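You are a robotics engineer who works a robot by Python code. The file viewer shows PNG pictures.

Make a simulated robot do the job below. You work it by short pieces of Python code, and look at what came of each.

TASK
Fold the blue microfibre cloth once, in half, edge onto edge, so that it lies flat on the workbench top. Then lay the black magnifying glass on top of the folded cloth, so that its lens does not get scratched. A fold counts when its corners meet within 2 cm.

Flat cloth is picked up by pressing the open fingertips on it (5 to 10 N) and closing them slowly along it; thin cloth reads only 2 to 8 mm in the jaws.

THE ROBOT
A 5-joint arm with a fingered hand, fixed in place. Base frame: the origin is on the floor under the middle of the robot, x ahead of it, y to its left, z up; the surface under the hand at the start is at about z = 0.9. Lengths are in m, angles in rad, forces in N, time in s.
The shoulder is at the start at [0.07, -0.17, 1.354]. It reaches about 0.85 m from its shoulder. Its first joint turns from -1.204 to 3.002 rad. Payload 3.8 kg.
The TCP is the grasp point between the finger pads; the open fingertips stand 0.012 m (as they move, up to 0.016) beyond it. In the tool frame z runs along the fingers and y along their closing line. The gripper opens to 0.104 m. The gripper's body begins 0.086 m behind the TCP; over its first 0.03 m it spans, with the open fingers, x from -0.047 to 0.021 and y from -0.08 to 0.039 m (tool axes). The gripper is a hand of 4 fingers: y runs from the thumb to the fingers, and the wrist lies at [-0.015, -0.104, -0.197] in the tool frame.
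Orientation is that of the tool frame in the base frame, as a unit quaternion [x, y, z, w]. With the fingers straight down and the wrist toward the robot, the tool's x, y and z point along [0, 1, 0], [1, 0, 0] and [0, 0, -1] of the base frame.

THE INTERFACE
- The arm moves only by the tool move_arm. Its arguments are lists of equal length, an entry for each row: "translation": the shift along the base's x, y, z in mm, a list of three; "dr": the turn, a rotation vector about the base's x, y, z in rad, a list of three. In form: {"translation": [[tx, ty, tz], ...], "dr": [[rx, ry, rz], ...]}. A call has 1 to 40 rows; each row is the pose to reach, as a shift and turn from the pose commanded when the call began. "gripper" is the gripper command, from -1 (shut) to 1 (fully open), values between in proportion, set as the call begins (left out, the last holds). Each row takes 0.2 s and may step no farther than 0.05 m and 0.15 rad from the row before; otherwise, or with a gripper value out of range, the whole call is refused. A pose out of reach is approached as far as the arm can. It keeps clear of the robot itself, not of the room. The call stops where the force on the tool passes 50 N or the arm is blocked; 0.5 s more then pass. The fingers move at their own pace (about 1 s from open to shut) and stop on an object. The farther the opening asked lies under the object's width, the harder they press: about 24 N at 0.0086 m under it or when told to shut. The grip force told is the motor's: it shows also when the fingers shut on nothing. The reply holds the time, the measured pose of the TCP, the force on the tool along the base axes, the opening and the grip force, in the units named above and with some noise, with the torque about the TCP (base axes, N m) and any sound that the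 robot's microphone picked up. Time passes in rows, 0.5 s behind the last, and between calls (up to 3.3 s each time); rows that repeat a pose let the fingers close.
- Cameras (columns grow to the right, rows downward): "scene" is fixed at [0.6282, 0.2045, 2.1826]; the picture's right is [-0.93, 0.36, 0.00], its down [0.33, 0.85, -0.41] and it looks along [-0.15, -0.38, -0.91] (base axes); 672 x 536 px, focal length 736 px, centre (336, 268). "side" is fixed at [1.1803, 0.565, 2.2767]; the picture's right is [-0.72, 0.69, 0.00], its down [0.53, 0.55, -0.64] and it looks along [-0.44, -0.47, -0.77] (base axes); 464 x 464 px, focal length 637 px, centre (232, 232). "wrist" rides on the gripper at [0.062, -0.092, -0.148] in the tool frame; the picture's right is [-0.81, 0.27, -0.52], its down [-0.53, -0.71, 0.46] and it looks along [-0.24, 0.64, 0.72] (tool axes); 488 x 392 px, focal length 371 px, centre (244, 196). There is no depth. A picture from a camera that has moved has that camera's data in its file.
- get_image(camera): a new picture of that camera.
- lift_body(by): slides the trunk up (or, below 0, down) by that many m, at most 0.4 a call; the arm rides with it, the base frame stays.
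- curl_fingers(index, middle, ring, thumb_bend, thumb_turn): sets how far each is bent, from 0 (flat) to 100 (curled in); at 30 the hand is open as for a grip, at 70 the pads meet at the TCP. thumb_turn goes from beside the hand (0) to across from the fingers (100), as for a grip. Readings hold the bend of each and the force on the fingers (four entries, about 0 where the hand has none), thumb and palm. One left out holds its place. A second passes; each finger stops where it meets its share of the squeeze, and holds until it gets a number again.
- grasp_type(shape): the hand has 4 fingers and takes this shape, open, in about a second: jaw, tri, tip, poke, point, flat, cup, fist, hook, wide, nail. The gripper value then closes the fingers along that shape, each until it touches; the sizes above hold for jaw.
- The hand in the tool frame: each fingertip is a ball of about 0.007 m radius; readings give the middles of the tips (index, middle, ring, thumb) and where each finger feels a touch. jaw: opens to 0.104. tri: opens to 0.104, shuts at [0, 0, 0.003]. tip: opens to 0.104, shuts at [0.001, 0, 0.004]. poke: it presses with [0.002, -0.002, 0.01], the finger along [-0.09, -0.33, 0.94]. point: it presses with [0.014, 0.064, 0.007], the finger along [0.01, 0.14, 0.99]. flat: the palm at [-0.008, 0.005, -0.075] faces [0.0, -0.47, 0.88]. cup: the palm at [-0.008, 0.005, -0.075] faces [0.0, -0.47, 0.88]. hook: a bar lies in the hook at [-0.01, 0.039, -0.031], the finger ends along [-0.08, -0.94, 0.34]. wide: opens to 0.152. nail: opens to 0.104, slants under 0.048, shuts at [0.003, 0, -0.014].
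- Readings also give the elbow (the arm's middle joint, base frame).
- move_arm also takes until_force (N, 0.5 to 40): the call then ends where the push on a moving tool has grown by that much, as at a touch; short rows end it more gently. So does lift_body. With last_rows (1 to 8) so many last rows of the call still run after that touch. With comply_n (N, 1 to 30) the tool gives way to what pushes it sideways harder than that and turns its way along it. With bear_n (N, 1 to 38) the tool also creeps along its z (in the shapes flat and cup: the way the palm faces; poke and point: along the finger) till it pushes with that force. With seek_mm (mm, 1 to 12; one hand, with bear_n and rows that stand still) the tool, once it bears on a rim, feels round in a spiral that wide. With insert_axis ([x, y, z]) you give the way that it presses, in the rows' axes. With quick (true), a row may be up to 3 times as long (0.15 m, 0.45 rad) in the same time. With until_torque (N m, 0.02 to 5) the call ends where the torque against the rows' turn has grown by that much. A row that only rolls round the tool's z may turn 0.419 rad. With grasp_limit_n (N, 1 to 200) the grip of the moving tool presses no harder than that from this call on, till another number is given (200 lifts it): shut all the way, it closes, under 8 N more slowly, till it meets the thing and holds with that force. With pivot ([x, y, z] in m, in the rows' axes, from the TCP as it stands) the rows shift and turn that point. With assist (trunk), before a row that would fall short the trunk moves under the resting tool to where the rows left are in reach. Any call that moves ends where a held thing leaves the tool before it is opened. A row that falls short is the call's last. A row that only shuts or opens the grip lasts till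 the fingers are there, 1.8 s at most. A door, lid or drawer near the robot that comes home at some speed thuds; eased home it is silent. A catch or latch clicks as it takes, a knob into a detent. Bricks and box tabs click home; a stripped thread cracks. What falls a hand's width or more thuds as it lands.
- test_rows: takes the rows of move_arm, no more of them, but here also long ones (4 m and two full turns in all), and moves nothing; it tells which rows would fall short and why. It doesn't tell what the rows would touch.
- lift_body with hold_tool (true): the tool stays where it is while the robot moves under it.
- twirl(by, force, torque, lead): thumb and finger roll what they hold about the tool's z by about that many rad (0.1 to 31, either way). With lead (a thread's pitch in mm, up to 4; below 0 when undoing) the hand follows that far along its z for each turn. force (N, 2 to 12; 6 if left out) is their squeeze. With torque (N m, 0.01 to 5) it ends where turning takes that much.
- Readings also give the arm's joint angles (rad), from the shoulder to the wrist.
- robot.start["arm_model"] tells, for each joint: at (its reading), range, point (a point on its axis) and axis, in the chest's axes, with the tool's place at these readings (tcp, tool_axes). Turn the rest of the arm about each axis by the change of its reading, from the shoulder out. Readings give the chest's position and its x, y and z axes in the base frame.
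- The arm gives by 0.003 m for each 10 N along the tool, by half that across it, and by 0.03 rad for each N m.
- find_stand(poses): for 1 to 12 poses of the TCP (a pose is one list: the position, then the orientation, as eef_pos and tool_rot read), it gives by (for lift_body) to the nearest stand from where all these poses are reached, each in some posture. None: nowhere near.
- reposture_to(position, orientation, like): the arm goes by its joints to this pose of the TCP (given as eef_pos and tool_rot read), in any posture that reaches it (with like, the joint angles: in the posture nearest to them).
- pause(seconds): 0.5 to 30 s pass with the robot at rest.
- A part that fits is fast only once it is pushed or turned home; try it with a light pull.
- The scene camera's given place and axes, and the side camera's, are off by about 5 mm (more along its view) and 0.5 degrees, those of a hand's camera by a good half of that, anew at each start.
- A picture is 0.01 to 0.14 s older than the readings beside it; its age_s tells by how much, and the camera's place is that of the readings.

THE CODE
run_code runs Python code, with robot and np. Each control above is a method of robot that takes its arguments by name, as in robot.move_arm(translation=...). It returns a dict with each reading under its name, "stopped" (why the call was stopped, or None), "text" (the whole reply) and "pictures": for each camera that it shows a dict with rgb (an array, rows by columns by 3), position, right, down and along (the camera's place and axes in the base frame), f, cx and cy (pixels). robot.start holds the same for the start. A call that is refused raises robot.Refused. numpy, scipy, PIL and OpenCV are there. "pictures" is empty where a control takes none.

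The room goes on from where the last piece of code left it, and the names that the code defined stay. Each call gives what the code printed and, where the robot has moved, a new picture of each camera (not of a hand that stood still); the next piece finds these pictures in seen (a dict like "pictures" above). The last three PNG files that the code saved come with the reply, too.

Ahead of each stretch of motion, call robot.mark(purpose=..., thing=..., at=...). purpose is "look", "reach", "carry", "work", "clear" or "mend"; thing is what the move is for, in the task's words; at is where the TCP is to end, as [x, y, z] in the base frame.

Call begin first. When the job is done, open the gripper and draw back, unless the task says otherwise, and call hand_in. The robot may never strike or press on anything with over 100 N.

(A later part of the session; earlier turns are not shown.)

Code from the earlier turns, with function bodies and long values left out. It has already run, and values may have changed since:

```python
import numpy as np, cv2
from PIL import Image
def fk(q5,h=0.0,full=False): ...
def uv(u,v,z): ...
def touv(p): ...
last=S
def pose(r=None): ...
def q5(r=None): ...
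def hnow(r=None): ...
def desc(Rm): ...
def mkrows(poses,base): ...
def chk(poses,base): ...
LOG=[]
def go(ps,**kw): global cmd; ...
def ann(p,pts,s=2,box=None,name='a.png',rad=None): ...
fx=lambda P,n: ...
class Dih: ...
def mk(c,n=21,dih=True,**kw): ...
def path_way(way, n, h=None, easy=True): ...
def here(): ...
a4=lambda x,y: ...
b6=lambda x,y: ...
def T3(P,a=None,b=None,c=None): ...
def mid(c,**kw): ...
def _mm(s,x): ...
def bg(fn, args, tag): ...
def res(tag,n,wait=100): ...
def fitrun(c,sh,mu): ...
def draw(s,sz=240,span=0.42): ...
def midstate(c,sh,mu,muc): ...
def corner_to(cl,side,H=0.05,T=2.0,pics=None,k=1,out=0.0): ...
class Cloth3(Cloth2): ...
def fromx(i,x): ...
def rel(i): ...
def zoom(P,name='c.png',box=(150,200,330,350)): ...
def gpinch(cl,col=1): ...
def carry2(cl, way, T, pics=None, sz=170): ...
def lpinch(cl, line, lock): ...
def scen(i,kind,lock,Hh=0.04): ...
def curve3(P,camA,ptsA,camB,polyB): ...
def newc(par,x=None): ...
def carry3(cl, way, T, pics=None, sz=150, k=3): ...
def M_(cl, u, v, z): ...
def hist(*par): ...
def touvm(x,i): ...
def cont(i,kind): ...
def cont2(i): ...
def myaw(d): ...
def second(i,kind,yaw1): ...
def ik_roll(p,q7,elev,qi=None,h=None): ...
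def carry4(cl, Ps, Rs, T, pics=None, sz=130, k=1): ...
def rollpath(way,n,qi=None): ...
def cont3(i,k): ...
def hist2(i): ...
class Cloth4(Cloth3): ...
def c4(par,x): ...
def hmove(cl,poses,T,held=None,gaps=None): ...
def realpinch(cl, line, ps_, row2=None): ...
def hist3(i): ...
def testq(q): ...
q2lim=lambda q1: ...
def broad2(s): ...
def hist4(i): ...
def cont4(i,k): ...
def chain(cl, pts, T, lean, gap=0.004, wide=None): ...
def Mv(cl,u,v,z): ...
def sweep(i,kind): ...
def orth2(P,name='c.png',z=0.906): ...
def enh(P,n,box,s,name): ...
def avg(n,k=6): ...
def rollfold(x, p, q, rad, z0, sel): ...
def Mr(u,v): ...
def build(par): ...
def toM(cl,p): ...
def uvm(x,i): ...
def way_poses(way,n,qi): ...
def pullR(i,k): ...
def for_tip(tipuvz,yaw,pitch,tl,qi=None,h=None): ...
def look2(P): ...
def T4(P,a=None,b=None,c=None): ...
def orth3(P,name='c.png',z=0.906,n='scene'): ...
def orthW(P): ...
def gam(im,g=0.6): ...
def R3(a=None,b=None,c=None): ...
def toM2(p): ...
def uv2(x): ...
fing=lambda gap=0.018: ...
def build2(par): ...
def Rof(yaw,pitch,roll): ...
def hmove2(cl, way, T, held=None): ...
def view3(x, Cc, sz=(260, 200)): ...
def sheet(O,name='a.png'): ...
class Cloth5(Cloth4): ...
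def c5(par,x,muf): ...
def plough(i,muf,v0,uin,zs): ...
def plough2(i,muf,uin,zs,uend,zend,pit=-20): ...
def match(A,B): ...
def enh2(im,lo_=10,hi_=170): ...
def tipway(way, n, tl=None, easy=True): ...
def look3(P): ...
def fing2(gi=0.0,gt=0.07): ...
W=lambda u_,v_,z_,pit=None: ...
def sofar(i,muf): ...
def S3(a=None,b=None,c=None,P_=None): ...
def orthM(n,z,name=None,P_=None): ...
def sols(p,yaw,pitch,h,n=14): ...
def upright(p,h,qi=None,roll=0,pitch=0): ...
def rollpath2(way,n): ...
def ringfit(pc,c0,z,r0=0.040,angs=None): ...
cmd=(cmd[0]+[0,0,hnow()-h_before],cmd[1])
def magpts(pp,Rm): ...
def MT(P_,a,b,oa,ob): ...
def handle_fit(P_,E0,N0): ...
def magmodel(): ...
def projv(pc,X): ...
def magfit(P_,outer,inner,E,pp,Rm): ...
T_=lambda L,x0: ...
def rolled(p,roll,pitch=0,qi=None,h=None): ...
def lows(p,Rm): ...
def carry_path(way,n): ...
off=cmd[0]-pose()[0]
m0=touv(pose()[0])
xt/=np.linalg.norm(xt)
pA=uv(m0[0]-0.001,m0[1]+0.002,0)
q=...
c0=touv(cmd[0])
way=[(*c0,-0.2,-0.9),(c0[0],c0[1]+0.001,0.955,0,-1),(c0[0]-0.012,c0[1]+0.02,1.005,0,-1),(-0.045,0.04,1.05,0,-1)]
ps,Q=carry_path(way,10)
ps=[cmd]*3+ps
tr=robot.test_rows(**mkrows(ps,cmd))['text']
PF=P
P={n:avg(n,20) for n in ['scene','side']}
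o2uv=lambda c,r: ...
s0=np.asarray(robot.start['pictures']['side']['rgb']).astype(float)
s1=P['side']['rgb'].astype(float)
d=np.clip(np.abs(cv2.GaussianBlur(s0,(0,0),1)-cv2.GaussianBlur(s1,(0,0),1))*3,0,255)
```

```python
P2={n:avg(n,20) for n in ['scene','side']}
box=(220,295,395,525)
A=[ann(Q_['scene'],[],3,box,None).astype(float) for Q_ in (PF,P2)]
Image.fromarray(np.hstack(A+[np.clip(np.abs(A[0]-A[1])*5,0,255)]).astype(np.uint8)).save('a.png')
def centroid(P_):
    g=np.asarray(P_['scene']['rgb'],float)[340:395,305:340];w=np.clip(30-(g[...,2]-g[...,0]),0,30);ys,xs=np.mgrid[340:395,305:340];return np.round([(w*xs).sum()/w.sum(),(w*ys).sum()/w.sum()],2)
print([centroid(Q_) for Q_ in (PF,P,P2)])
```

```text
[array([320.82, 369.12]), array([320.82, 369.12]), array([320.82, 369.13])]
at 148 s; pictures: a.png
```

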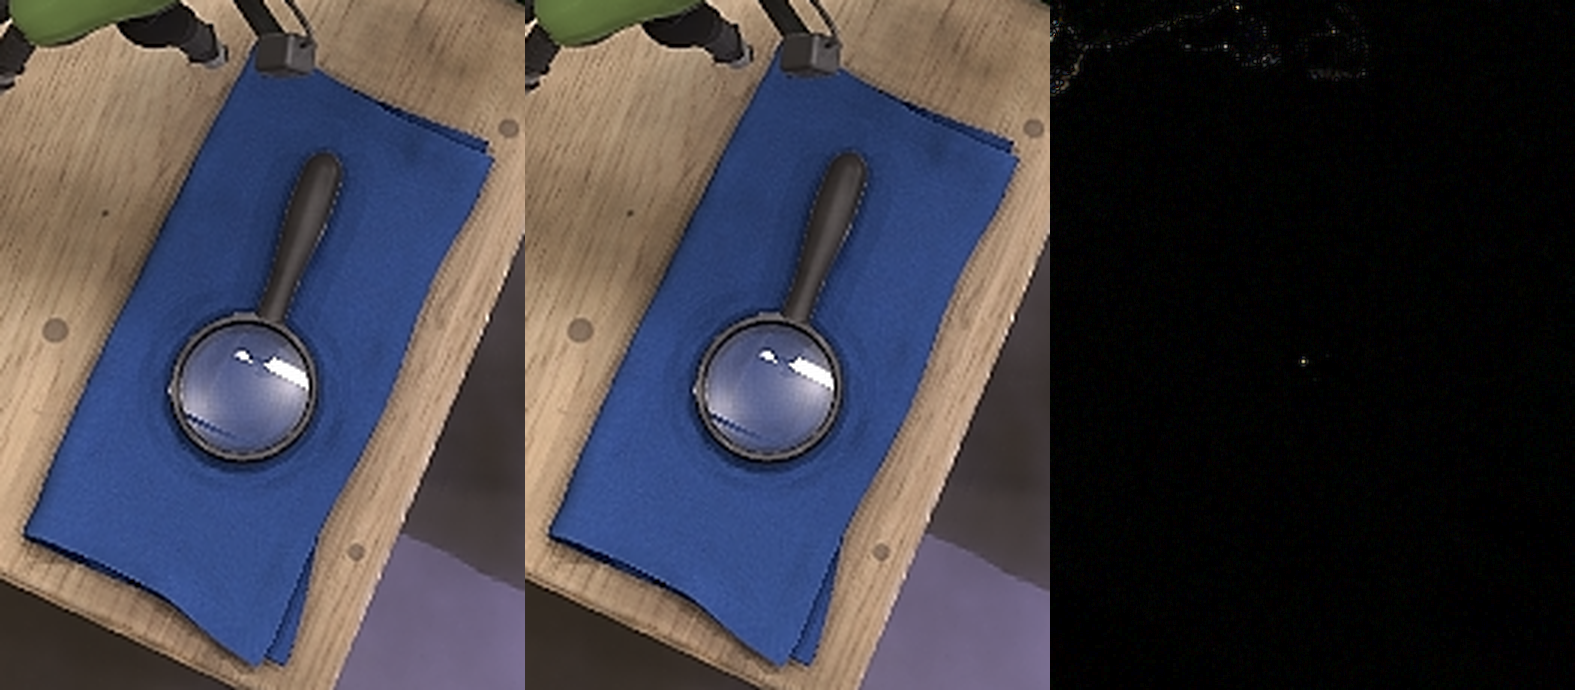

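Request:
hand_in()

```text
Handed in.
```

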